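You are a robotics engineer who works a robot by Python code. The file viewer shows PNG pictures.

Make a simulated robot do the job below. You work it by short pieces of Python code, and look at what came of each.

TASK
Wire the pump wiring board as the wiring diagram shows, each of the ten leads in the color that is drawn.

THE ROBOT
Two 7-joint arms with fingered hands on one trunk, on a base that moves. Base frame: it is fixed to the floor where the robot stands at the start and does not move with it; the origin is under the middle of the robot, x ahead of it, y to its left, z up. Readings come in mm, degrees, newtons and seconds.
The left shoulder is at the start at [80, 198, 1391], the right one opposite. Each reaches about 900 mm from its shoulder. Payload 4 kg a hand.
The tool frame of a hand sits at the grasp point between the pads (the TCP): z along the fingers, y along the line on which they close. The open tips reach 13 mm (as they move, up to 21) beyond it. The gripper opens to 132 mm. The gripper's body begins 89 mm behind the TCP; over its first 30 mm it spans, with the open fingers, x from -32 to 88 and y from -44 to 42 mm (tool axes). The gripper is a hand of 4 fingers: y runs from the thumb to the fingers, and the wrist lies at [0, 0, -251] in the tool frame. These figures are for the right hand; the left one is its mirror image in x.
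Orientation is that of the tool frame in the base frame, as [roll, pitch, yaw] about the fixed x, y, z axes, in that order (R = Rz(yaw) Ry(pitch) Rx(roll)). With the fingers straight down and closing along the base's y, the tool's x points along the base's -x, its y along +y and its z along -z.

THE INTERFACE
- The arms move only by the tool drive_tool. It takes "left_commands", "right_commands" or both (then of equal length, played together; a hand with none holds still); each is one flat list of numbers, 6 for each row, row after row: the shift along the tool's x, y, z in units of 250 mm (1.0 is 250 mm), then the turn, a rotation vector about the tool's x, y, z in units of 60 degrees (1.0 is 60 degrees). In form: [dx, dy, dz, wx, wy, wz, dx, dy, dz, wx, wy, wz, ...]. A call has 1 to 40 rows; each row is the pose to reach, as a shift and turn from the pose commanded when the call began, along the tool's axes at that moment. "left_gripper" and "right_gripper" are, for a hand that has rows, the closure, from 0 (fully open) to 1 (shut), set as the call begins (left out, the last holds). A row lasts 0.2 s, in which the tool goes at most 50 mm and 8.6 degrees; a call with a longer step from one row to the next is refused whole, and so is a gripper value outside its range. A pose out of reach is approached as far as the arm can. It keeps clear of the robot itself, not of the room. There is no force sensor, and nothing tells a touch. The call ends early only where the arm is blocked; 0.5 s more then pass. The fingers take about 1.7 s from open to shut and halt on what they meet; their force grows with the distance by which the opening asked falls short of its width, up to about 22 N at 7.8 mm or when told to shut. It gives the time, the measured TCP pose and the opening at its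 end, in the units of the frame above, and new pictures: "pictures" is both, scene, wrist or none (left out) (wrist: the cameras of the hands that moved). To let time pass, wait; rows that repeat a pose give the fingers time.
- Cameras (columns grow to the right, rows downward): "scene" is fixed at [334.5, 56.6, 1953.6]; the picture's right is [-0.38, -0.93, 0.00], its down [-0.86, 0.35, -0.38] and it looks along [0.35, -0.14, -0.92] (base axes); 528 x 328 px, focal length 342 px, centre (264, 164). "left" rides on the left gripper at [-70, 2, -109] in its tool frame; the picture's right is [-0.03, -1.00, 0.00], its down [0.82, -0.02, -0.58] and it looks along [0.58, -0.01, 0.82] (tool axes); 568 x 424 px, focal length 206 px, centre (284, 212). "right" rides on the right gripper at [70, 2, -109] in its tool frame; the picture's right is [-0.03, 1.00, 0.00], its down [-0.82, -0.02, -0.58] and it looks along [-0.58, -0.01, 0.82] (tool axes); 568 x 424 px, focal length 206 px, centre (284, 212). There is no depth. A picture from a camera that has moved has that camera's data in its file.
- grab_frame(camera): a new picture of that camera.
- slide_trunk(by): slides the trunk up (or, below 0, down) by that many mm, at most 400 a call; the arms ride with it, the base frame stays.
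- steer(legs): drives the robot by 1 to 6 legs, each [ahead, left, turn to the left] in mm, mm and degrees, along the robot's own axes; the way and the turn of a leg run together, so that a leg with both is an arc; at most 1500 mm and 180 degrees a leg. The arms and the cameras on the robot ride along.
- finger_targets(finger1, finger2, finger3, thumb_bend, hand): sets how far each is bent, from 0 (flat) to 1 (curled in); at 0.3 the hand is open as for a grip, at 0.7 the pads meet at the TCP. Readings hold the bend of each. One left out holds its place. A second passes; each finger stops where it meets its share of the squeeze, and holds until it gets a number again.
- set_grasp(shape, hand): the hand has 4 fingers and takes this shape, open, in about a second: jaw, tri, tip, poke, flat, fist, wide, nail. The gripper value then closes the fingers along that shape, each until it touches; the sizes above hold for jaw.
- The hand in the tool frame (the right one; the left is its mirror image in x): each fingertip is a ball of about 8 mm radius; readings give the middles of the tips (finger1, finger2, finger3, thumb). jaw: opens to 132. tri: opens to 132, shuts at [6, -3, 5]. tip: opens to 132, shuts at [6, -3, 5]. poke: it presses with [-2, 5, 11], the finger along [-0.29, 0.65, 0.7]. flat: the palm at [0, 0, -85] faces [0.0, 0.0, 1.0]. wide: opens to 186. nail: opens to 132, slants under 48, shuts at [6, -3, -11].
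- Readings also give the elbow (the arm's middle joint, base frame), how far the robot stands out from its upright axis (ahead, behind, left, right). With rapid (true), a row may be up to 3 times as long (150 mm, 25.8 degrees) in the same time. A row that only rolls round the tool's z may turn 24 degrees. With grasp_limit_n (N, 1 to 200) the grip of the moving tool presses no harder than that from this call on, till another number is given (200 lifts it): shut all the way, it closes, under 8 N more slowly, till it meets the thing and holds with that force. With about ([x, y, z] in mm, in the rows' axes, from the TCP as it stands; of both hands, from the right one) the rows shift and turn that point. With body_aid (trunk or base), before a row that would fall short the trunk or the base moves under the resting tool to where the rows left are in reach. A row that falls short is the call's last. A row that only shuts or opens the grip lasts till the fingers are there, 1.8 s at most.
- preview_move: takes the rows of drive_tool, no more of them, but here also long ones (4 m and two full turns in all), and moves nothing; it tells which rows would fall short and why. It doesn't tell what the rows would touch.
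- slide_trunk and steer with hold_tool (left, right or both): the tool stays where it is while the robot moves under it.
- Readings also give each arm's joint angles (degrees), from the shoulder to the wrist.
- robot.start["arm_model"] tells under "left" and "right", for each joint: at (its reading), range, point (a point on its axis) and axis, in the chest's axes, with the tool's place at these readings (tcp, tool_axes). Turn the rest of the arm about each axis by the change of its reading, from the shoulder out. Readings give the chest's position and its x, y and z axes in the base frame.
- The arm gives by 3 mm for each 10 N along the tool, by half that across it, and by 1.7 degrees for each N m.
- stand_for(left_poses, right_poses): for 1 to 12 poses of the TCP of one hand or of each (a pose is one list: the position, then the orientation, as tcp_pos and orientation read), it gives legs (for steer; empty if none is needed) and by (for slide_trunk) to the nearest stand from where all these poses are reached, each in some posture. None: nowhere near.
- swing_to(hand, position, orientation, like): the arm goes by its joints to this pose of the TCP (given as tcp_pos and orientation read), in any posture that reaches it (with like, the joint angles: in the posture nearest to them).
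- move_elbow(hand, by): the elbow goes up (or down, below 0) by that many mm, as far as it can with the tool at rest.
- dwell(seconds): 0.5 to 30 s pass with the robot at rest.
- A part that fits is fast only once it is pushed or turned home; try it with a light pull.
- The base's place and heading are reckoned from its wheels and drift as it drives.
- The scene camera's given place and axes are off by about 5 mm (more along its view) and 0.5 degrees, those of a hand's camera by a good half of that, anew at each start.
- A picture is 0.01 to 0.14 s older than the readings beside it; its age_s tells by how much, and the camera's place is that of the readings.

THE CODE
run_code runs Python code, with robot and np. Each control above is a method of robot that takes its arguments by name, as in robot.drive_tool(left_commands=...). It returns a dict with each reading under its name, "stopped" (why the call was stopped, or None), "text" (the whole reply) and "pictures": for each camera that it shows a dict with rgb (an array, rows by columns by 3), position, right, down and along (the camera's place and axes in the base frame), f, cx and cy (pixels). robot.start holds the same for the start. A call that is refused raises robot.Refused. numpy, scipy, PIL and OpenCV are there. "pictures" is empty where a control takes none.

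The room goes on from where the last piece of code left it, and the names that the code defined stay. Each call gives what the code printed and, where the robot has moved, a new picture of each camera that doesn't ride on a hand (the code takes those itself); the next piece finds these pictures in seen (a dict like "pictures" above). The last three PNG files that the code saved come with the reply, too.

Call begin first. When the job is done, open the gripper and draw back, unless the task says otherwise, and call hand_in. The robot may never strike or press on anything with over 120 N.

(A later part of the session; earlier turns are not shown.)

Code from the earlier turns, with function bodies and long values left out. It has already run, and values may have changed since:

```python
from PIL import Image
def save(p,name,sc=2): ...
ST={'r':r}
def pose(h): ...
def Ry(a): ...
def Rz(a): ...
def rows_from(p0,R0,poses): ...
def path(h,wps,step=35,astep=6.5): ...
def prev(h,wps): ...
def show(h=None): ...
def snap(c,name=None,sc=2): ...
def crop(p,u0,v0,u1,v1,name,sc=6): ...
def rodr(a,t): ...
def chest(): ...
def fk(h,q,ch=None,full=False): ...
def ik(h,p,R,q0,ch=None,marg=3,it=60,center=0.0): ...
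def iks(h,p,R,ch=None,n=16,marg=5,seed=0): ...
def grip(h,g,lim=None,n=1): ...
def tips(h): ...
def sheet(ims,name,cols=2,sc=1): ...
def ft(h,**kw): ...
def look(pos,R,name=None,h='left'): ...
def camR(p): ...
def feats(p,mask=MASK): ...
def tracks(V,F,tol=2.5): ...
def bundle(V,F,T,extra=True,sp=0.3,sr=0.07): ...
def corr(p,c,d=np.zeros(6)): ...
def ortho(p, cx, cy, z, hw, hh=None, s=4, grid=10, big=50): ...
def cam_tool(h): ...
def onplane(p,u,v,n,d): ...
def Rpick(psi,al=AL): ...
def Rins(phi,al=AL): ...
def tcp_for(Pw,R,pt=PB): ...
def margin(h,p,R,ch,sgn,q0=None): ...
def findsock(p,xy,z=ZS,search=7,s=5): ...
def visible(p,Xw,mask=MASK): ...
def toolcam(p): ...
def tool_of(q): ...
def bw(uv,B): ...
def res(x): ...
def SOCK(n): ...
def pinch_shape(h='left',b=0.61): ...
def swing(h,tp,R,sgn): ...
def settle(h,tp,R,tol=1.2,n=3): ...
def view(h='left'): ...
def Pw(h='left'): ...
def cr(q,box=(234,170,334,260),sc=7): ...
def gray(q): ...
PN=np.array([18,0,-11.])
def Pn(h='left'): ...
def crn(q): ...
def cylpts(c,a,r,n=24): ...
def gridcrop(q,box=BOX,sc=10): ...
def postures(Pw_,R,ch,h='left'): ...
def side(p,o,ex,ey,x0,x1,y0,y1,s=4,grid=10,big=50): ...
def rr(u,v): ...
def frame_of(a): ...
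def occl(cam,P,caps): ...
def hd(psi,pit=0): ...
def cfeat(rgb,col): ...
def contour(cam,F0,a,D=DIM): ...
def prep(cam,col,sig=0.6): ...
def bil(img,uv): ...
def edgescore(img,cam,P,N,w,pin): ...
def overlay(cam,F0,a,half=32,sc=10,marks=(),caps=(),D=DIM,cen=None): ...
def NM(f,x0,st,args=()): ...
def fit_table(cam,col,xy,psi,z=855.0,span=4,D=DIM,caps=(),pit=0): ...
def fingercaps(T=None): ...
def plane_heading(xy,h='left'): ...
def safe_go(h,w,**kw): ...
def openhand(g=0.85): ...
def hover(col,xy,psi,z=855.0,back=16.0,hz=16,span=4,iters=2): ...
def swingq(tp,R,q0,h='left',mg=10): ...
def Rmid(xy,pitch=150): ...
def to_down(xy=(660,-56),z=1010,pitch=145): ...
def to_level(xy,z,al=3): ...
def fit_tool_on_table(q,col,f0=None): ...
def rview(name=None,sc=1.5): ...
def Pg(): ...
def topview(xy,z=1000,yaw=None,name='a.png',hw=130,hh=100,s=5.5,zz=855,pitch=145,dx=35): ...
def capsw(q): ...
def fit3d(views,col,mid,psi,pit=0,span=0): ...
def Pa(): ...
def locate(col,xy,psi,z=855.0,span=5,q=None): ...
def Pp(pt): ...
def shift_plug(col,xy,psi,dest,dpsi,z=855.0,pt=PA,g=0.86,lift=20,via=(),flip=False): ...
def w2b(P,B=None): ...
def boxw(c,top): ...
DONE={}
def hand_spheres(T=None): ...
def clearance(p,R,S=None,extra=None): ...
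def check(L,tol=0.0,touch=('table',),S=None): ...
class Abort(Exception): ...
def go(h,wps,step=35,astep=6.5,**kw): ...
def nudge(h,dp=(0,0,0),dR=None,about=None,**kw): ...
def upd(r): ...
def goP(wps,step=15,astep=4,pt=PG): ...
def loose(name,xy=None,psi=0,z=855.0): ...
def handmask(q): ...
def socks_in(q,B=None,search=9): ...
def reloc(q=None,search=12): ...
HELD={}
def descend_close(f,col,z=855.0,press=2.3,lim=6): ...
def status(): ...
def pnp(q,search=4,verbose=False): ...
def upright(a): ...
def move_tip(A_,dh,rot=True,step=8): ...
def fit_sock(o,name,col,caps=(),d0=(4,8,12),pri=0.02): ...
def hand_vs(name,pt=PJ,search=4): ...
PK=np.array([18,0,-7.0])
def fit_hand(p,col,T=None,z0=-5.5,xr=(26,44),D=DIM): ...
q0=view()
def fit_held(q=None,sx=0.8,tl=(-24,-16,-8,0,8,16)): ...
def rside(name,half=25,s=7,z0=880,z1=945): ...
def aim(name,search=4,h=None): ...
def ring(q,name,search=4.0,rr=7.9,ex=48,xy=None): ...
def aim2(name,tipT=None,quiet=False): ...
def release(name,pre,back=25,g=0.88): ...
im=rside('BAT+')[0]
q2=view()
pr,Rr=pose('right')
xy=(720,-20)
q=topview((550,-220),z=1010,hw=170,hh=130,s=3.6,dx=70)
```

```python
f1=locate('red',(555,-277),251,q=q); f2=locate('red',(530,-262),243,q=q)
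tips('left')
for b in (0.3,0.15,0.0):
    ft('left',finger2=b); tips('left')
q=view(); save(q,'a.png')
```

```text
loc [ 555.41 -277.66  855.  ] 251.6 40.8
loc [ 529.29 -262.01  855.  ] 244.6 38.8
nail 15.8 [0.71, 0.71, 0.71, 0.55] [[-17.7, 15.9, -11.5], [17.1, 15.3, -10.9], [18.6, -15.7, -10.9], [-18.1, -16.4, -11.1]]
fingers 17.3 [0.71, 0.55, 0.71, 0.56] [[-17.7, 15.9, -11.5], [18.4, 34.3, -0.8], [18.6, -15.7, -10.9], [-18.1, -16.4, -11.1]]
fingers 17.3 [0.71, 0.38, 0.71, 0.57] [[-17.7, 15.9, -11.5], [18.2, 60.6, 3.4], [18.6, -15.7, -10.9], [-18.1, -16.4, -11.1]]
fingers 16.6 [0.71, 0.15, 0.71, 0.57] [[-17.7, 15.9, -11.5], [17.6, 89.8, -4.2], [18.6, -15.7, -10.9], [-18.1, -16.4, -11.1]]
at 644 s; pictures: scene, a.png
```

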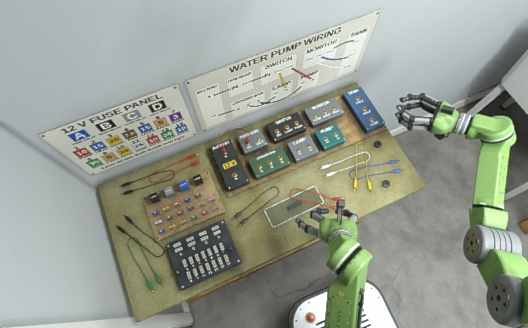

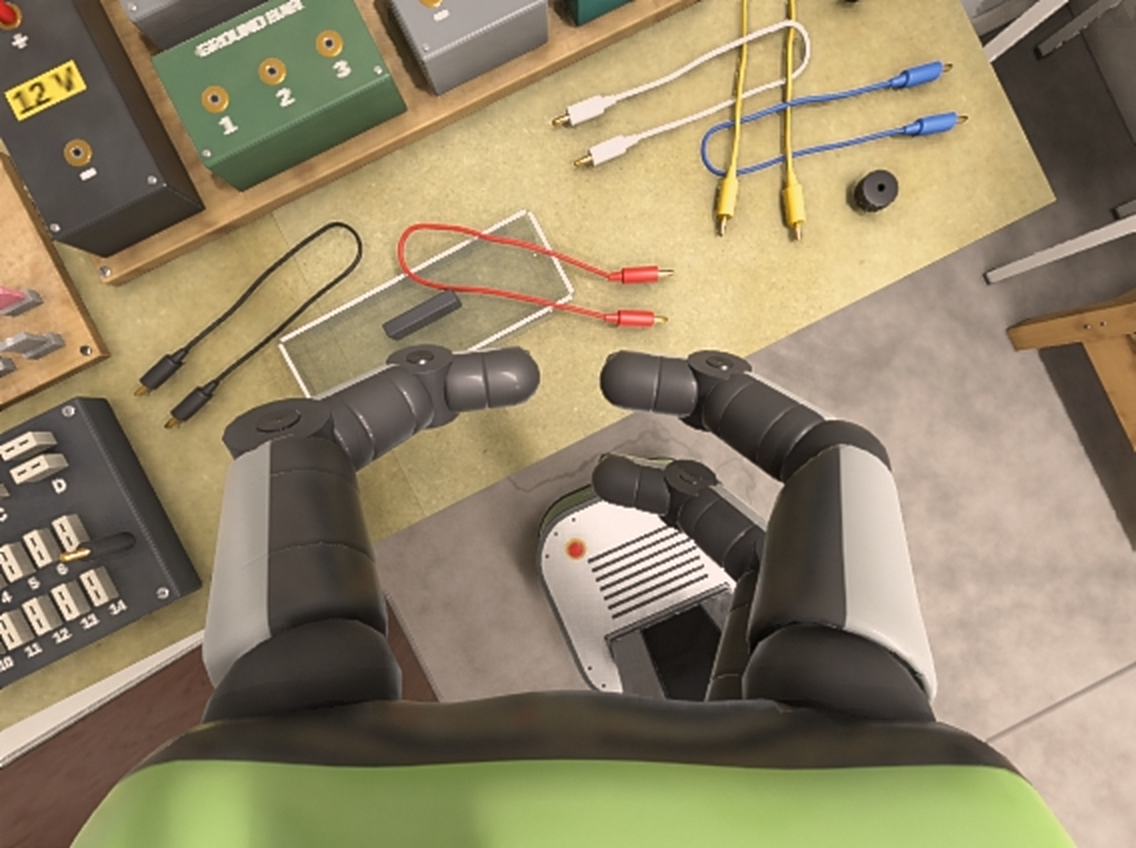

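```python
def probe(fing='finger2',b=0.15):
    if ST['r']['left_shape']!='nail' : upd(robot.set_grasp(shape='nail',hand='left'))
    grip('left',0.9,200); ft('left',**{fing:b}); upd(robot.dwell(seconds=0.5))
    i=['finger1','finger2','finger3','thumb_bend'].index(fing); return np.array(ST['r']['left_fingertips'][i],float)
def push(p0,p1,R,pt,zs=850.0,hc=10.5,up=45,via=None):
    p0=np.array(p0[:2],float); p1=np.array(p1[:2],float)
    goP((via or [])+[([*p0,zs+up+25],R),([*p0,zs+up],R)],step=20,pt=pt); settle('left',tcp_for([*p0,zs+up],R,pt),R)
    go('left',[(tcp_for([*p0,zs+22],R,pt),R)],step=10); settle('left',tcp_for([*p0,zs+22],R,pt),R,tol=1.0)
    nudge('left',[0,0,zs+hc-Pp(pt)[2]],step=4,hold=1); print('probe down',Pp(pt)); q0=view()
    nudge('left',np.r_[p1-p0,0],step=5,hold=1); print('pushed',Pp(pt))
    nudge('left',np.r_[(p0-p1)/np.linalg.norm(p1-p0)*3,6],step=4); nudge('left',[0,0,40],step=12)
    return q0
pt=probe(); print(pt)
m=(f1['mid']+f2['mid'])[:2]/2-hd(248)[:2]*3
q0=push(m,m+hd(158)[:2]*27,Rpick(158,0),pt)
q=view(); sheet([q0['rgb'],q['rgb']],'a.png',sc=1.4)
```

```text
[17.4 50.7  1. ]
COLLISION predicted -2.1 cover [18.0, 90.0, -3.0] at [ 541. -321.  869.]
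Traceback (most recent call last):
  File "code117", line 15, in <module>
    q0=push(m,m+hd(158)[:2]*27,Rpick(158,0),pt)
  File "code117", line 9, in push
    nudge('left',[0,0,zs+hc-Pp(pt)[2]],step=4,hold=1); print('probe down',Pp(pt)); q0=view()
    ~~~~~^^^^^^^^^^^^^^^^^^^^^^^^^^^^^^^^^^^^^^^^^^^^
  File "code66", line 57, in nudge
    if not check(interp(p,R,p+R@a+np.array(dp,float)-R1@a,R1,4,2),touch=ST['touch']): raise Abort()
                                                                                      ^^^^^^^^^^^^^
Abort
at 658 s; pictures: scene
```

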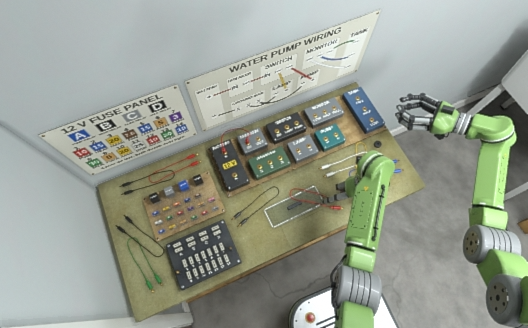

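```python
tips('left'); show('left'); print(Pp(np.array(ST['r']['left_fingertips'][1])))
q=view(); save(q,'a.png')
```

```text
fingers 14.0 [0.71, 0.15, 0.71, 0.58] [[-18.0, 14.8, -12.0], [18.6, 90.1, -3.3], [18.0, -13.9, -11.1], [-18.4, -14.6, -11.3]]
left [540.6, -321.0, 872.7] [-180.0, 0.5, 157.8] gap 14.0 J [-36.7, 3.3, 50.6, 43.0, 40.2, -118.9, 144.9] elb [291.3, -131.1, 1125.7]
[ 557.4  -230.54  875.84]
at 658 s; pictures: a.png
```

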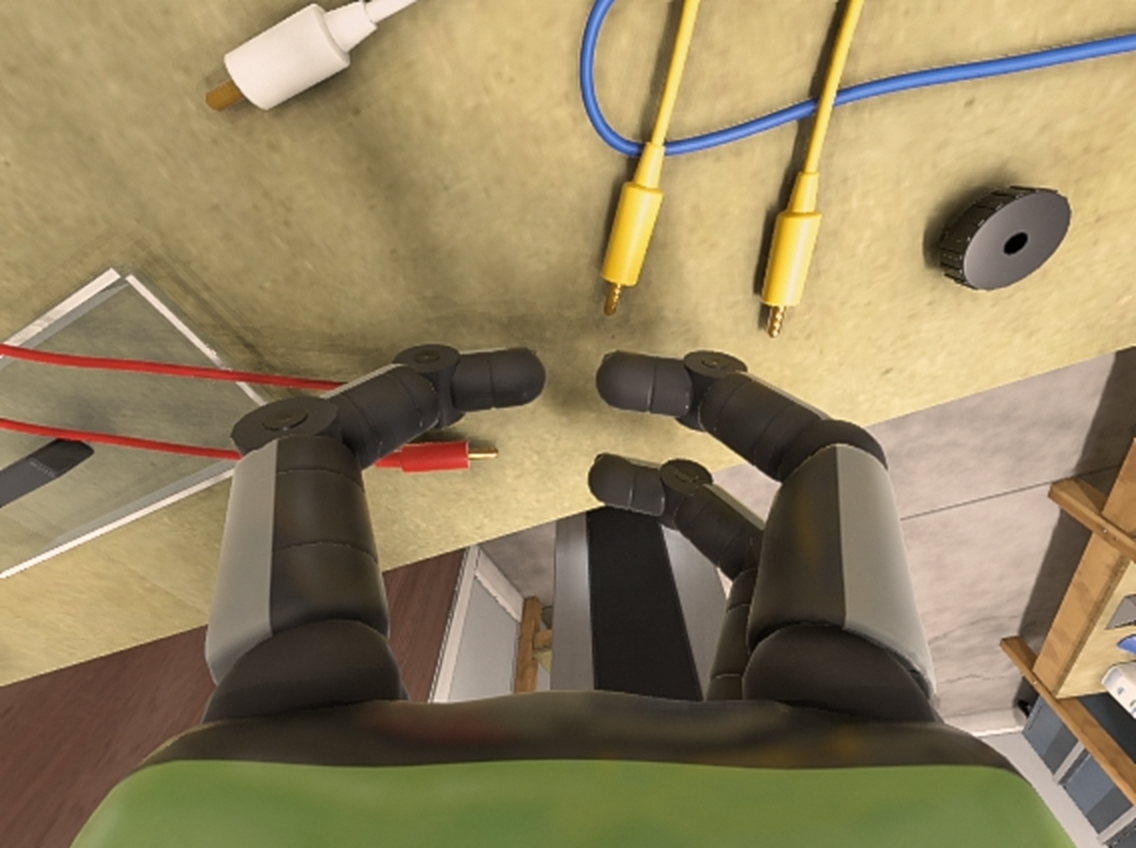

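```python
nudge('left',[0,0,45],step=12)
def probe(fing='finger2',b=0.42):
    i=['finger1','finger2','finger3','thumb_bend'].index(fing)
    for k in range(5):
        ft('left',**{fing:b})
        if abs(ST['r']['left_bend'][i]-b)<0.025: break
    upd(robot.dwell(seconds=1.0)); tips('left')
    pt=np.array(ST['r']['left_fingertips'][i],float); pt[0]=18*np.sign(pt[0]); return pt
pt=probe(); print(pt)
q0=push(m,m+hd(158)[:2]*27,Rpick(158,0),pt)
tips('left')
q=view(); sheet([q0['rgb'],q['rgb']],'a.png',sc=1.4)
```

```text
fingers 14.0 [0.71, 0.41, 0.71, 0.58] [[-18.0, 14.8, -12.0], [18.5, 55.7, 6.4], [18.0, -13.9, -11.1], [-18.4, -14.6, -11.3]]
[18.  55.7  6.4]
probe down [ 543.09 -267.33  861.3 ]
pushed [ 518.49 -256.65  860.97]
fingers 14.0 [0.71, 0.42, 0.71, 0.58] [[-18.0, 14.8, -12.0], [18.5, 55.7, 6.4], [18.0, -13.9, -11.1], [-18.4, -14.6, -11.3]]
at 670 s; pictures: scene, a.png
```

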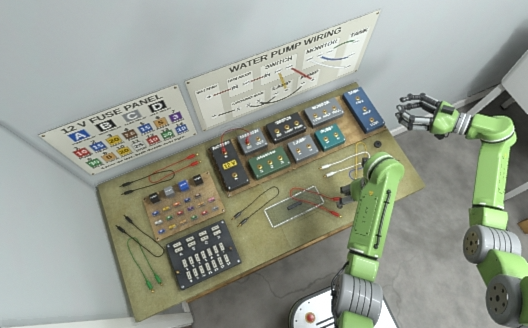

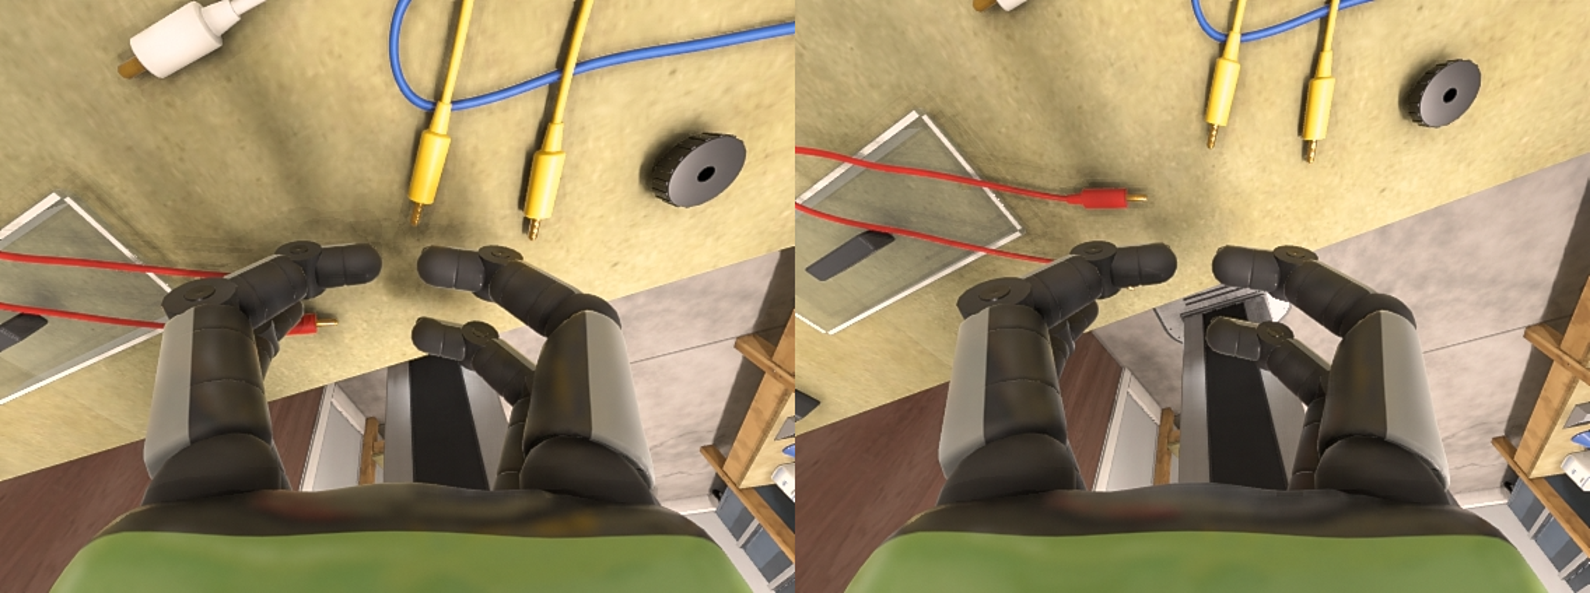

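```python
upd(robot.set_grasp(shape='nail',hand='left')); openhand(0.86); upd(robot.dwell(seconds=1)); tips('left')
goP([([540,-290,935],Rpick(120,0)),([560,-262,935],Rpick(71.6,0))],step=20,astep=7,pt=PN); show('left')
q=view(); Image.fromarray(ortho(q,550,-280,855,90,90,5)).save('a.png')
f1=locate('red',(555,-277),251,q=q)
```

```text
nail 17.6 [0.7, 0.7, 0.7, 0.55] [[-17.9, 17.0, -9.8], [18.4, 17.1, -10.2], [16.9, -16.7, -10.2], [-17.6, -18.1, -9.5]]
left [554.6, -279.1, 922.5] [179.8, 0.0, 71.7] gap 17.7 J [-31.7, 2.9, 48.1, 57.1, 52.2, -137.7, 65.9] elb [296.2, -118.2, 1114.7]
loc [ 555.5 -277.8  855. ] 249.7 45.6
at 679 s; pictures: scene, a.png
```

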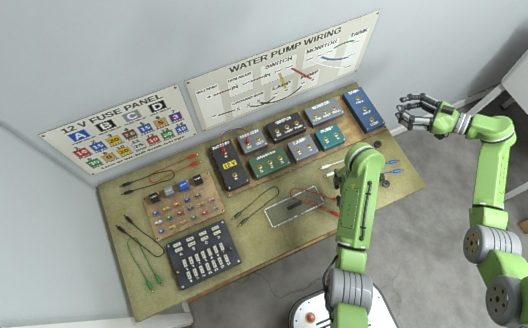

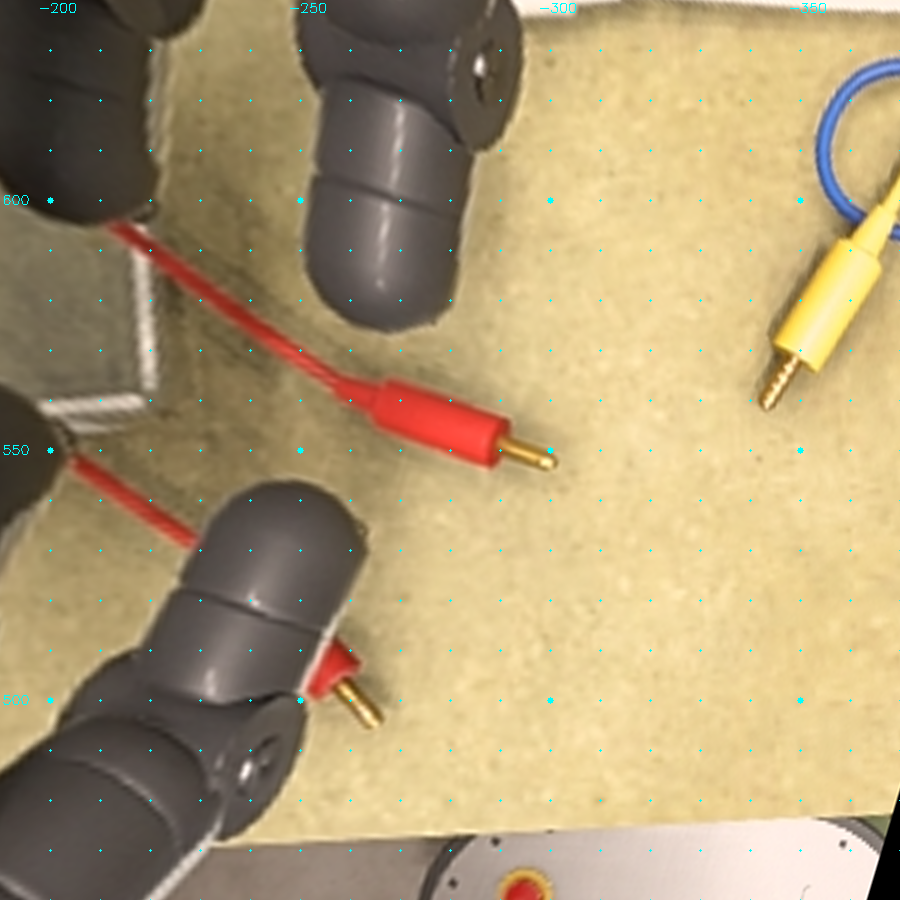

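```python
def pinch_body(col,xy,psi,z=855.0,pt=PN,flip=False,g=0.86,off=0.0):
    R=Rpick(psi+(180 if flip else 0),0); Pt=np.array([xy[0],xy[1],z+35])
    goP([(Pt+[0,0,15],R),(Pt,R)],step=20,pt=pt); settle('left',tcp_for(Pt,R,pt),R)
    f=locate(col,xy,psi,z); im=overlay(f['q'],f['F'],f['a'],40,5)
    if f['score']<22: print('bad fit'); Image.fromarray(im).save('a.png'); raise Abort()
    e=f['mid']+f['a']*off-(lambda t:t[0]+t[1]@pt)(tool_of(f['q'])); d=(f['psi']-psi+180)%360-180
    nudge('left',[e[0],e[1],-20],Rz(d),pt,hold=1); nudge('left',[0,0,z+0.8-Pp(pt)[2]],step=4,hold=2); print('down',Pp(pt))
    grip('left',0.98,7); upd(robot.dwell(seconds=0.7)); tips('left')
    nudge('left',[0,0,20],step=6,hold=1); grip('left',0.98,14); upd(robot.dwell(seconds=0.5)); tips('left')
    return im,cr(view(),(234,150,334,290),4)
def lay(dest,dpsi,pt=PN,flip=False,g=0.86,via=(),dz=7.0):
    Rd=Rpick(dpsi+(180 if flip else 0),0); z=dest[2]
    goP(list(via)+[([dest[0],dest[1],z+30],Rd),([dest[0],dest[1],z+14],Rd)],step=12,pt=pt)
    nudge('left',[0,0,z+dz-Pp(pt)[2]],step=3,hold=1); print('laid',Pp(pt))
    grip('left',g,200); upd(robot.dwell(seconds=0.5)); nudge('left',[0,0,35],step=8)
ims=pinch_body('red',(555.5,-277.8),249.7,flip=True)
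sheet(ims,'a.png'); print(SOCK('L-'),SOCK('L+'))
```

```text
loc [ 557.24 -277.37  855.  ] 250.3 39.3
down [ 557.37 -277.61  858.74]
nail 6.0 [0.77, 0.73, 0.73, 0.89] [[-17.8, 4.2, -14.4], [17.8, 11.0, -12.1], [18.1, -11.0, -11.8], [-18.2, -9.3, -13.1]]
nail 2.9 [0.74, 0.73, 0.73, 0.6] [[-17.6, 9.0, -11.3], [17.7, 10.9, -10.0], [18.8, -11.0, -10.2], [-17.8, -9.4, -9.6]]
[ 751.31 -217.91  890.  ] [ 753.26 -257.86  890.  ]
at 687 s; pictures: scene, a.png
```

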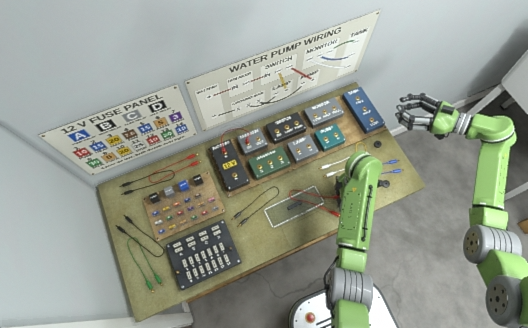

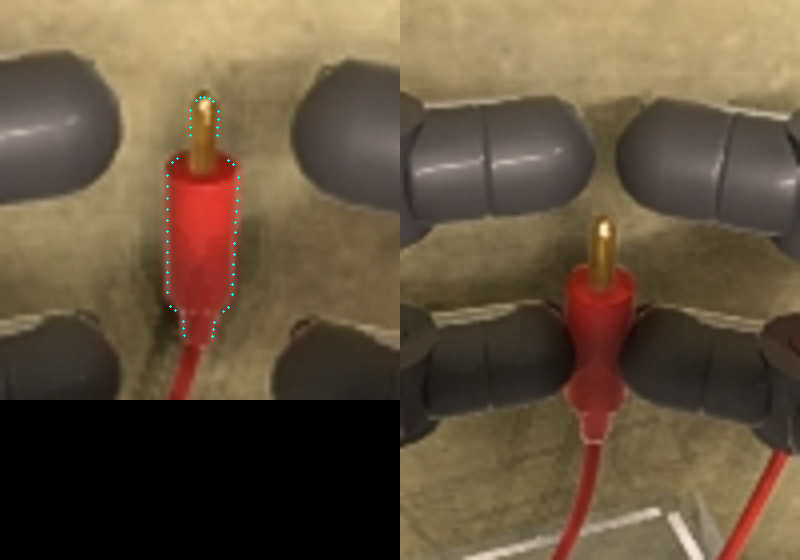

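```python
goP([([570,-272,945],Rpick(70,0)),([650,-250,950],Rpick(30,0))],step=15,astep=5,pt=PN); show('left')
upd(robot.slide_trunk(by=-90,hold_tool='both')); show()
ST['touch']=('table','lamp')
lay((748,-238,895.3),170,flip=True,dz=6)
show('left'); q=view(); Image.fromarray(ortho(q,720,-230,895,110,110,4)).save('a.png')
```

```text
left [634.5, -257.4, 940.4] [-179.9, -0.3, 29.8] gap 2.8 J [-25.2, 21.0, 35.3, 50.7, 50.6, -135.9, 16.2] elb [354.5, -128.3, 1139.1]
left [632.2, -258.6, 940.2] [179.9, -0.3, 30.0] gap 2.6 J [-25.3, 21.9, 43.5, 49.5, 63.7, -152.7, 29.5] elb [366.4, -132.3, 1096.2]
right [700.0, -521.1, 1060.5] [179.4, 75.6, -141.3] gap 11.9 J [34.5, -1.2, 44.8, 71.8, -140.1, 98.7, -1.4] elb [268.8, -507.5, 1025.7]
laid [ 748.71 -239.39  903.23]
left [731.6, -236.0, 926.3] [-179.8, -0.1, -9.7] gap 17.8 J [-19.2, 52.1, 11.0, 39.9, 46.1, -128.9, -34.0] elb [440.5, -135.2, 1146.4]
at 702 s; pictures: scene, a.png
```

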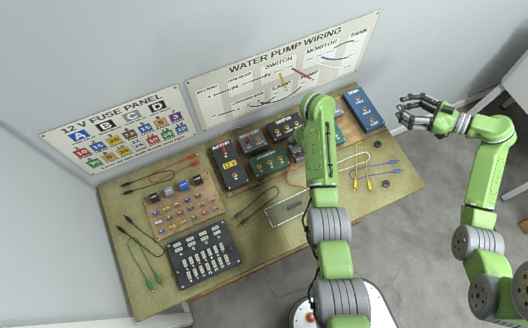

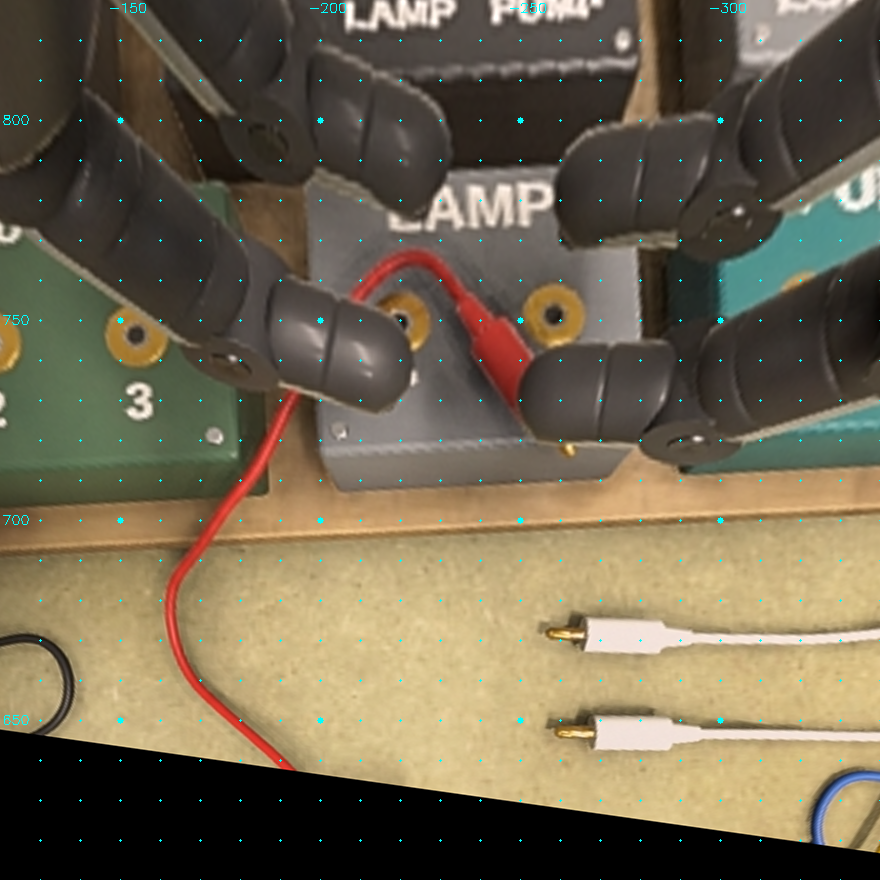

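```python
goP([([745,-238,945],Rpick(-10,0)),([735,-238,945],Rpick(80,0)),([735,-238,945],Rpick(170,0))],step=20,astep=8,pt=PN); show('left')
q=view(); f=locate('red',(739,-246),213,895.3,q=q)
Image.fromarray(ortho(q,740,-230,895,70,70,6)).save('a.png')
for ps in (190,200,205,210,215):
    R=Rpick(ps,0); print(ps,prev('left',[(tcp_for([753,-237,915],R,PN),R)])[:130].split('\n')[0])
```

```text
left [752.5, -240.4, 931.9] [180.0, 0.1, 169.9] gap 17.8 J [-19.0, 61.8, 18.2, 12.4, 36.8, -112.5, 136.0] elb [456.6, -139.5, 1211.8]
loc [ 736.87 -247.92  895.3 ] 217.0 43.0
190 left hand would fall short: row 1 (row 1: the arm is stretched; short by 13.0 mm and 7.0 degrees; the last pose is in reach with t
200 left hand would fall short: row 2 (row 2: the arm is stretched; short by 10.0 mm and 8.0 degrees; the last pose is in reach with t
205 left hand would fall short: row 2 (row 2: the arm is stretched; short by 10.0 mm and 9.0 degrees; the last pose is in reach with t
210 left hand would fall short: row 2 (row 2: the arm is stretched; short by 10.0 mm and 10.0 degrees; the last pose is in reach with 
215 left hand would fall short: row 2 (row 2: the arm is stretched; short by 7.0 mm and 8.0 degrees; the last pose is in reach with th
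at 707 s; pictures: scene, a.png
```

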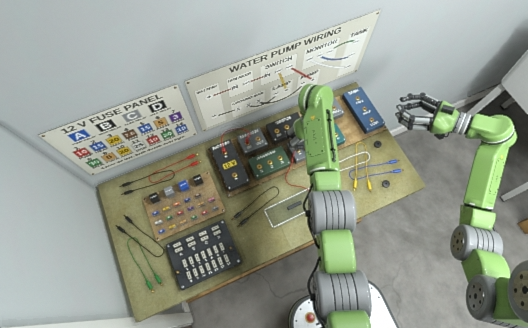

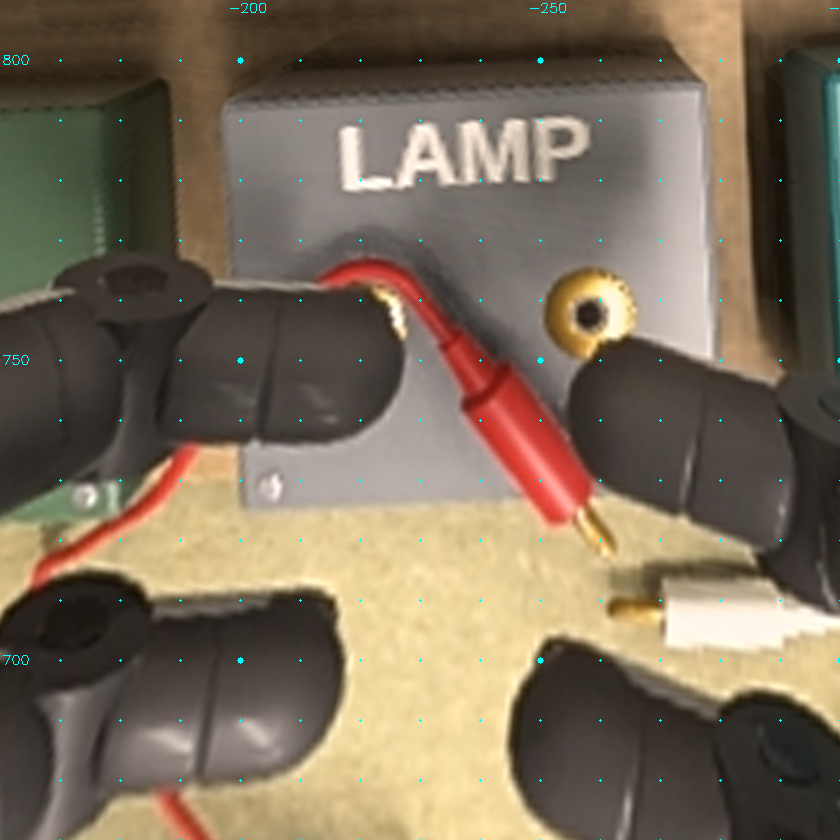

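```python
upd(robot.slide_trunk(by=-40,hold_tool='both')); show()
goP([([745,-238,945],Rpick(90,0)),([745,-238,945],Rpick(0,0)),([745,-238,945],Rpick(-80,0)),([745,-238,945],Rpick(-143,0))],step=20,astep=8,pt=PN); show('left')
f=hover('red',(736.9,-247.9),217,z=895.3,back=30.5)
show('left'); sheet([f['im'],f['q']['rgb']],'a.png')
```

```text
left [753.0, -240.7, 933.3] [180.0, 0.1, 169.8] gap 17.8 J [-19.0, 62.6, 22.7, 10.7, 39.6, -117.7, 138.7] elb [459.3, -139.7, 1189.2]
right [699.1, -519.5, 1060.1] [179.6, 75.6, -141.4] gap 11.9 J [34.5, 1.1, 46.6, 74.6, -142.3, 101.9, 3.5] elb [277.8, -517.7, 987.8]
NOT REACHABLE left hand would fall short: row 9, 10, 11, 12, 13, 14, 15 (row 9: joint 4, 7 at its end (1 is at the shoulder); short by 2.0 mm and 137.0 degrees; another posture of the arm reaches the last pose; with body_aid the robot looks for a place from which the rows are in reach)
left fingertips at the last pose, as now bent (base frame): [[763.0, -203.0, 945.0], [734.0, -224.0, 945.0], [754.0, -252.0, 945.0], [783.0, -230.0
Traceback (most recent call last):
  File "code124", line 2, in <module>
    goP([([745,-238,945],Rpick(90,0)),([745,-238,945],Rpick(0,0)),([745,-238,945],Rpick(-80,0)),([745,-238,945],Rpick(-143,0))],step=20,astep=8,pt=PN); show('left')
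    ~~~^^^^^^^^^^^^^^^^^^^^^^^^^^^^^^^^^^^^^^^^^^^^^^^^^^^^^^^^^^^^^^^^^^^^^^^^^^^^^^^^^^^^^^^^^^^^^^^^^^^^^^^^^^^^^^^^^^^^^^^^^^^^^^^^^^^^^^^^^^^^^^^
  File "code66", line 66, in goP
    if not safe_go('left',[(tcp_for(P_,R_,pt),R_) for P_,R_ in wps],step=step,astep=astep): raise Abort()
                                                                                            ^^^^^^^^^^^^^
Abort
at 709 s; pictures: scene
```

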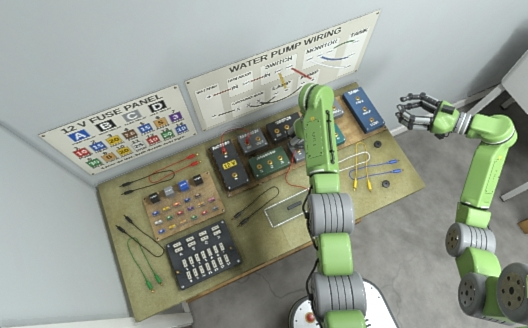

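```python
def goS(wps,**kw):
    for w_ in wps: goP([w_],**kw)
goS([([740,-238,945],Rpick(90,0)),([740,-238,945],Rpick(0,0)),([740,-238,945],Rpick(-80,0)),([740,-238,945],Rpick(-143,0))],step=20,astep=8,pt=PN); show('left')
f=hover('red',(736.9,-247.9),217,z=895.3,back=30.5)
show('left'); sheet([f['im'],f['q']['rgb']],'a.png')
```

```text
pose err [-1.  -2.5  2. ] 0.4 []
left [755.6, -227.3, 932.6] [-180.0, 0.4, -143.3] gap 17.8 J [-18.0, 66.4, -2.7, 43.2, 50.1, -135.1, -164.7] elb [460.6, -138.1, 1130.7]
pose err [-1.35  0.83  8.4 ] 0.4 ['left hand out of reach, approached as far as the arm can: row 3 (row 3: joint 7 at its end (1 is at the shoulder); short by 8.0 mm and 0.0 degrees)']
fit [ 736.13 -249.21  895.3 ] 216.6 score 44.1 err [ 1.67 -1.36] -0.6
fit [ 735.25 -248.43  895.3 ] 216.4 score 43.8 err [ 3.12 -0.51] -0.2
left [762.7, -224.3, 907.2] [179.9, 0.4, -143.4] gap 17.8 J [-17.4, 70.2, -7.1, 37.5, 43.5, -124.9, -171.9] elb [466.2, -130.5, 1141.9]
at 723 s; pictures: scene, a.png
```

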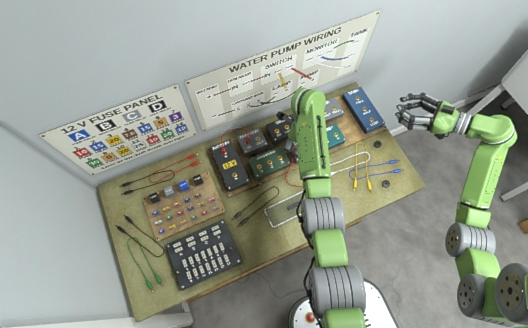

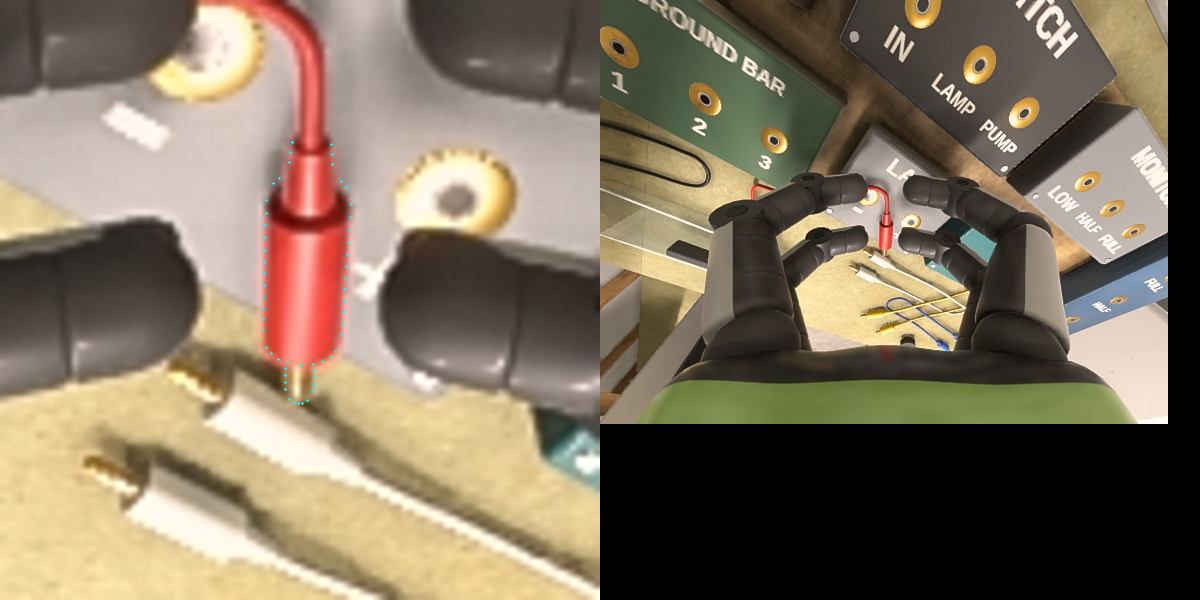

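```python
def remeasure(col,f,z,back=30.5,span=2.0):
    q=view(); pt,Rt=tool_of(q); caps=capsw(q); f=fit_table(q,col,f['mid'][:2],f['psi'],z,span,caps=caps)
    e=f['F']-f['a']*back-(pt+Rt@PN); hcur=np.degrees(np.arctan2(Rt[1,0],Rt[0,0])); dps=(f['psi']-hcur+180)%360-180
    print('fit',f['mid'],f['psi'],'score',f['score'],'err',e[:2],round(dps,1)); f.update(q=q,caps=caps,err=e,dps=dps); f['im']=overlay(q,f['F'],f['a'],50,5,caps=caps); return f
def neck_down(f,z,press=1.8,turn=True):
    e=f['err']
    nudge('left',[e[0],e[1],z+7-Pn()[2]],Rz(f['dps']) if turn and abs(f['dps'])>1.5 else None,PN,step=5,hold=1)
    nudge('left',[0,0,z+3-press-Pn()[2]],step=3,hold=2); print('down',Pn())
def neck_close(col,lift=12,g=0.995):
    B0=(234,185,334,290); ims=[cr(view(),B0,4)]
    grip('left',g,6); upd(robot.dwell(seconds=0.6)); tips('left'); ims.append(cr(view(),B0,4))
    nudge('left',[0,0,lift],step=4,hold=1); grip('left',g,14); upd(robot.dwell(seconds=0.5)); tips('left')
    nudge('left',[0,0,20],step=7,hold=1); HELD.clear(); HELD.update(col=col,x0=49.5)
    o=fit_held(sx=1.5); return ims+[o['im']]
nudge('left',[0,0,0],Rz(13),PN,hold=2); show('left'); print(Pn())
f=remeasure('red',f,895.3)
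nudge('left',[f['err'][0],f['err'][1],910-Pn()[2]],hold=2); show('left'); print(Pn())
f=remeasure('red',f,895.3)
neck_down(f,895.3,turn=False); show('left')
f=remeasure('red',f,895.3); sheet([f['im']],'a.png',cols=1)
```

```text
left [761.5, -224.0, 906.6] [179.7, 0.3, -130.6] gap 17.8 J [-17.4, 69.6, -6.2, 37.0, 43.4, -125.0, -159.2] elb [466.2, -130.5, 1141.9]
[ 749.79 -237.75  917.51]
fit [ 735.16 -248.84  895.3 ] 215.8 score 44.0 err [1.09 0.59] -13.6
left [763.5, -223.1, 898.9] [179.7, 0.3, -130.7] gap 17.8 J [-17.3, 70.5, -7.3, 35.4, 41.8, -122.2, -161.0] elb [468.9, -133.8, 1142.9]
[ 751.77 -236.83  909.81]
fit [ 733.87 -248.93  895.3 ] 215.8 score 43.3 err [-1.3  -0.74] -13.5
down [ 750.77 -238.33  897.01]
left [762.5, -224.6, 886.1] [179.7, 0.3, -130.7] gap 18.0 J [-17.4, 70.5, -8.2, 34.5, 40.1, -119.3, -162.6] elb [469.2, -133.1, 1138.7]
fit [ 733.87 -248.92  895.3 ] 216.2 score 41.4 err [0.1  0.57] -13.1
at 727 s; pictures: scene, a.png
```

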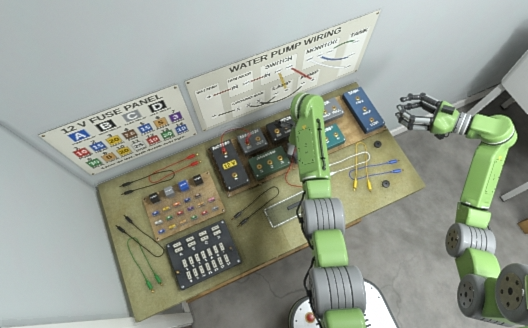

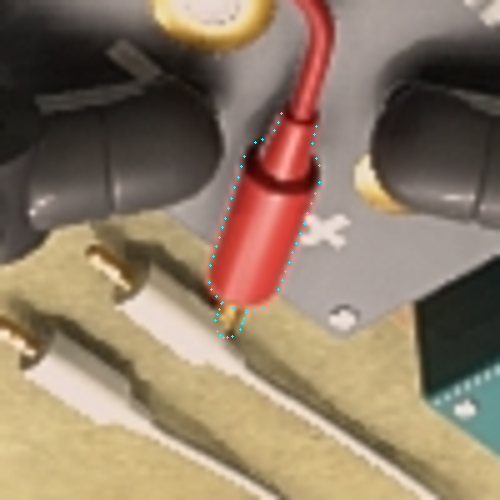

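```python
ims=neck_close('red'); sheet(ims,'a.png',cols=3)
```

```text
nail 0.1 [0.75, 0.74, 0.74, 0.63] [[-18.1, 6.3, -8.7], [17.6, 10.4, -12.3], [18.4, -9.4, -11.1], [-17.6, -5.9, -9.4]]
nail 0.1 [0.75, 0.75, 0.75, 0.84] [[-18.0, 5.5, -9.2], [18.0, 7.4, -12.1], [17.2, -7.1, -11.9], [-17.7, -5.4, -10.3]]
held: front,y,tilt,yaw,z [50.57  0.48 -6.97 -1.38 -7.25] tip [ 62.23  -0.59 -12.66] 39.7
at 732 s; pictures: scene, a.png
```

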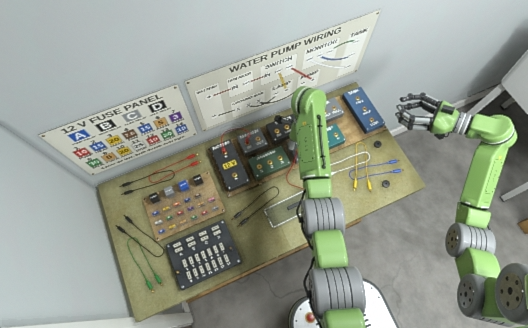

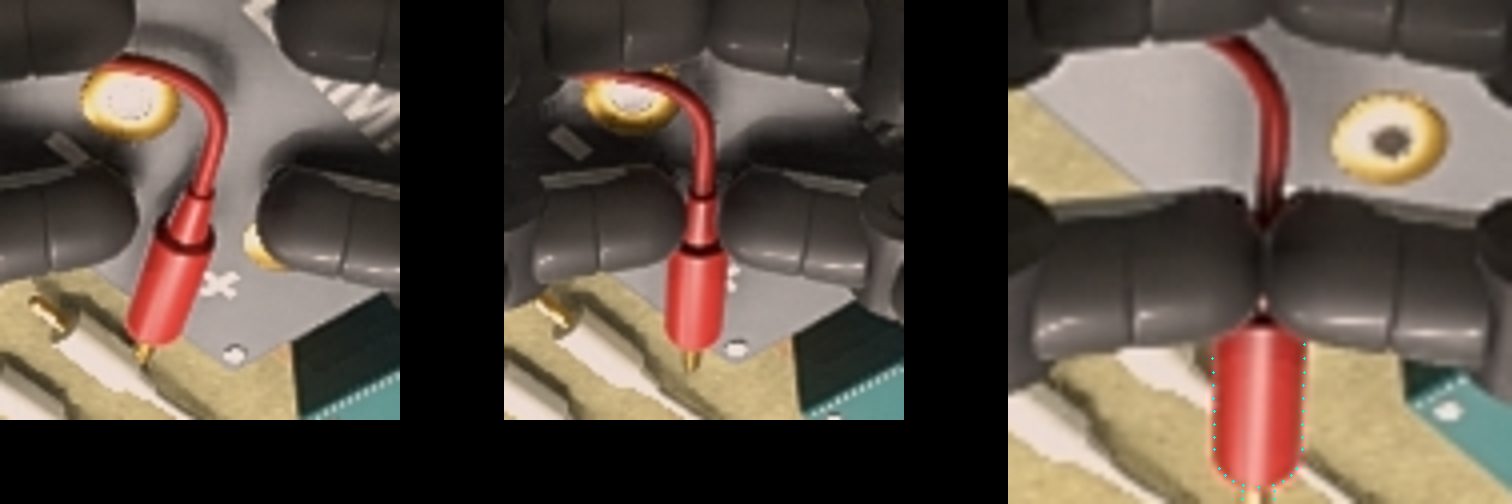

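```python
ST['touch']=('table',)
goS([([725,-235,975],Rpick(-131,0)),([710,-235,985],Rpick(-50,0)),([700,-235,985],Rpick(30,0))],step=20,astep=7,pt=PN); show('left')
upd(robot.slide_trunk(by=130,hold_tool='both')); show()
goS([([680,-235,1000],Rpick(100,-10)),([660,-235,1020],Rpick(163,-35))],step=20,astep=7,pt=PN); show('left')
o=fit_held(sx=1.5); sheet([o['im'],o['q']['rgb'],rview()[1]],'a.png')
```

```text
pose err [ 3.59 -0.4   1.  ] 0.2 []
left [688.0, -244.4, 975.0] [-179.8, 0.0, 29.9] gap 0.1 J [-21.5, 37.5, 57.9, 12.4, 52.2, -137.7, 14.0] elb [405.2, -129.1, 1167.3]
left [687.3, -244.7, 972.2] [-179.8, 0.0, 29.9] gap 0.1 J [-21.6, 32.7, 50.6, 18.6, 45.2, -127.3, 7.0] elb [399.9, -131.5, 1198.2]
right [699.8, -520.5, 1057.7] [179.4, 75.7, -141.4] gap 11.9 J [34.5, -2.8, 44.0, 68.3, -138.2, 96.1, -5.9] elb [259.4, -498.4, 1053.9]
left [679.3, -240.0, 1020.3] [-179.7, 35.1, 163.3] gap 0.1 J [-23.0, -16.5, 87.3, 43.7, 25.1, -95.1, 124.6] elb [269.7, -83.4, 1132.3]
held: front,y,tilt,yaw,z [50.94 -0.38 -9.09  0.97 -6.32] tip [ 62.37   0.37 -13.42] 49.4
at 749 s; pictures: scene, a.png
```

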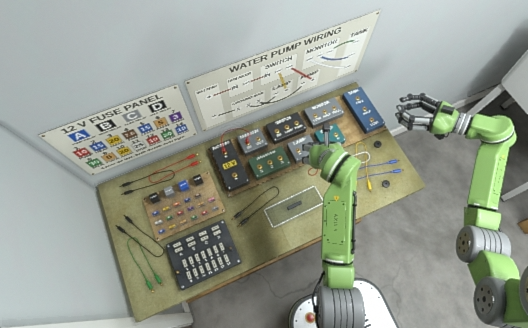

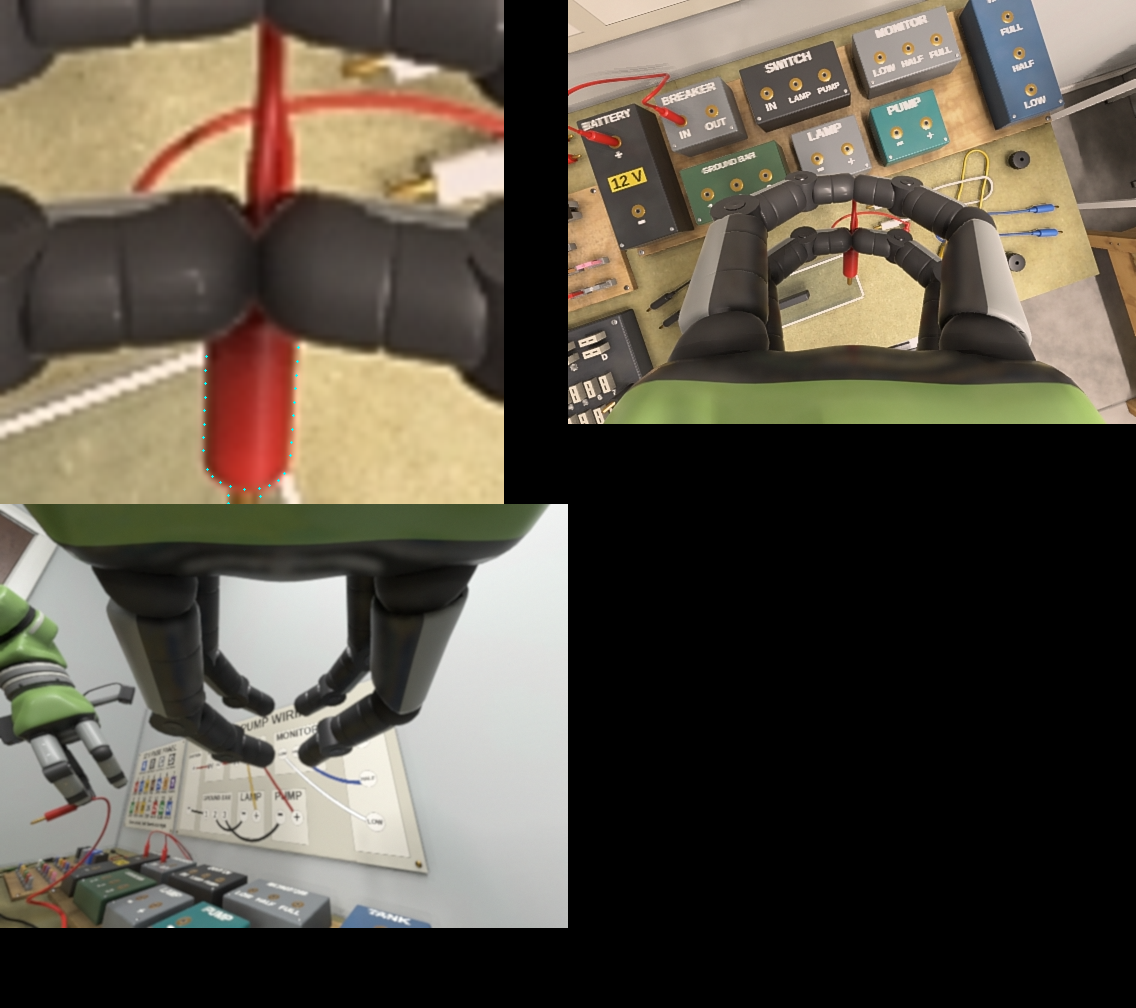

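```python
xy=(700,-250)
goS([([690,-260,1080],Rmid(xy,135)),([690,-260,1140],Rmid(xy,128)),([700,-250,1195],Rmid(xy,122))],step=12,astep=4,pt=PN); show('left')
pr,Rr=pose('right'); print(safe_go('right',[(np.array([690,-520,1050.]),Rz(45)@Rr)],step=30)); show('right')
upd(robot.dwell(seconds=1.5))
q=view(); qr,imr=rview(); sheet([q['rgb'],imr],'a.png',sc=1.4)
```

```text
left [716.2, -256.8, 1204.2] [179.7, 58.0, 158.0] gap 0.1 J [-21.5, -6.8, 85.6, 58.3, 28.3, -94.4, 118.3] elb [304.3, -89.7, 1138.9]
NOT REACHABLE right hand would fall short: row 2 (row 2: joint 5 at its end (1 is at the shoulder); short by 1.0 mm and 6.0 degrees; another posture of the arm reaches the last pose; with body_aid the robot looks for a place from which the rows are in reach)
right fingertips at the last pose, as now bent (base frame): [[676.0, -518.0, 1032.0], [677.0, -509.0, 1067.0], [705.0, -512.0, 1067.0], [705.0, -520.0, 1032.0]]
False
right [700.1, -520.4, 1056.8] [179.4, 75.5, -141.4] gap 11.9 J [34.5, -5.3, 52.2, 63.7, -138.6, 96.6, -5.1] elb [267.0, -503.7, 1049.0]
at 758 s; pictures: scene, a.png
```

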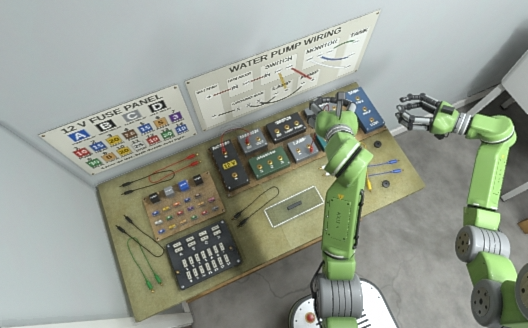

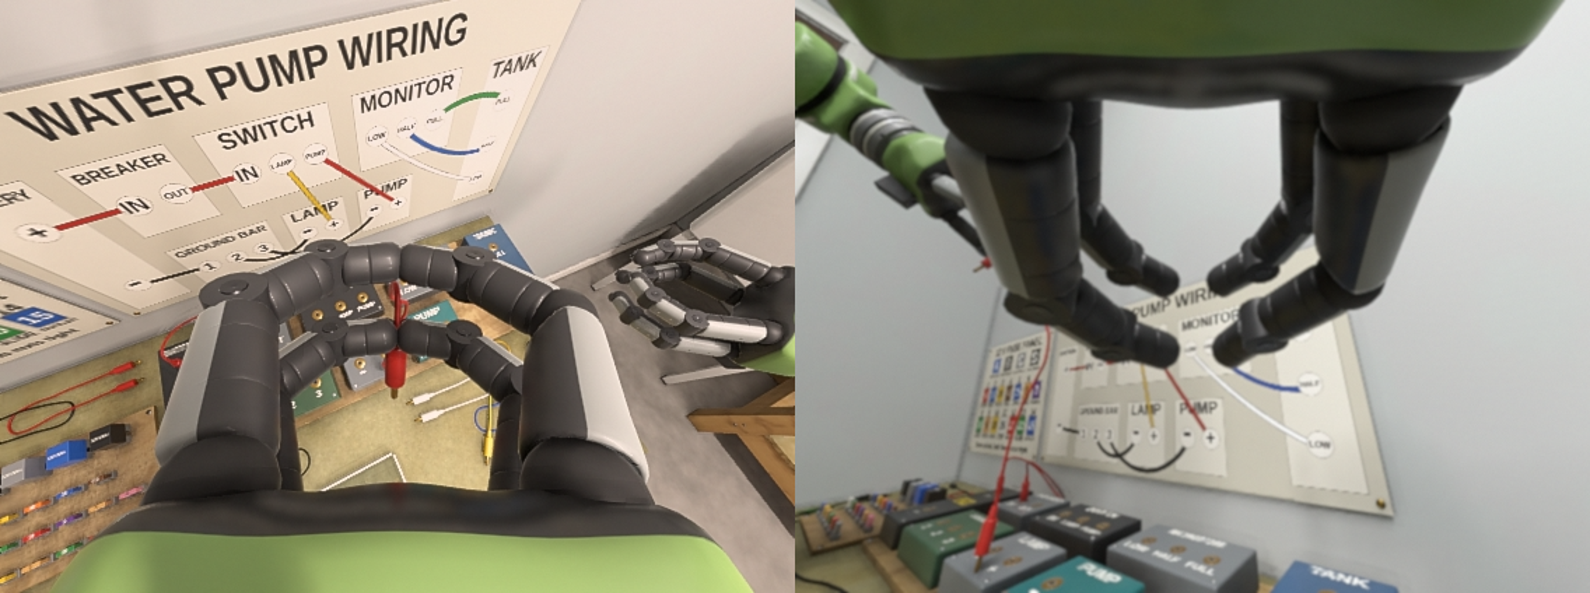

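```python
def hang_tip(qr,u,v):
    p,R=pose('left'); n=R[:,1]; return onplane(qr,568-u,424-v,n,n@p)
T=hang_tip(qr,130.7,407); print(T,T-Pn(),hang_tip(qr,141,365))
P0=Pn(); ex=hd(-22)
Image.fromarray(side(qr,[P0[0],P0[1],0],ex,[0,0,1],-80,120,880,1230,2.5)).save('a.png')
```

```text
[ 729.78 -261.43  894.62] [  31.19  -11.55 -299.64] [ 732.17 -262.51  935.22]
at 758 s; pictures: a.png
```

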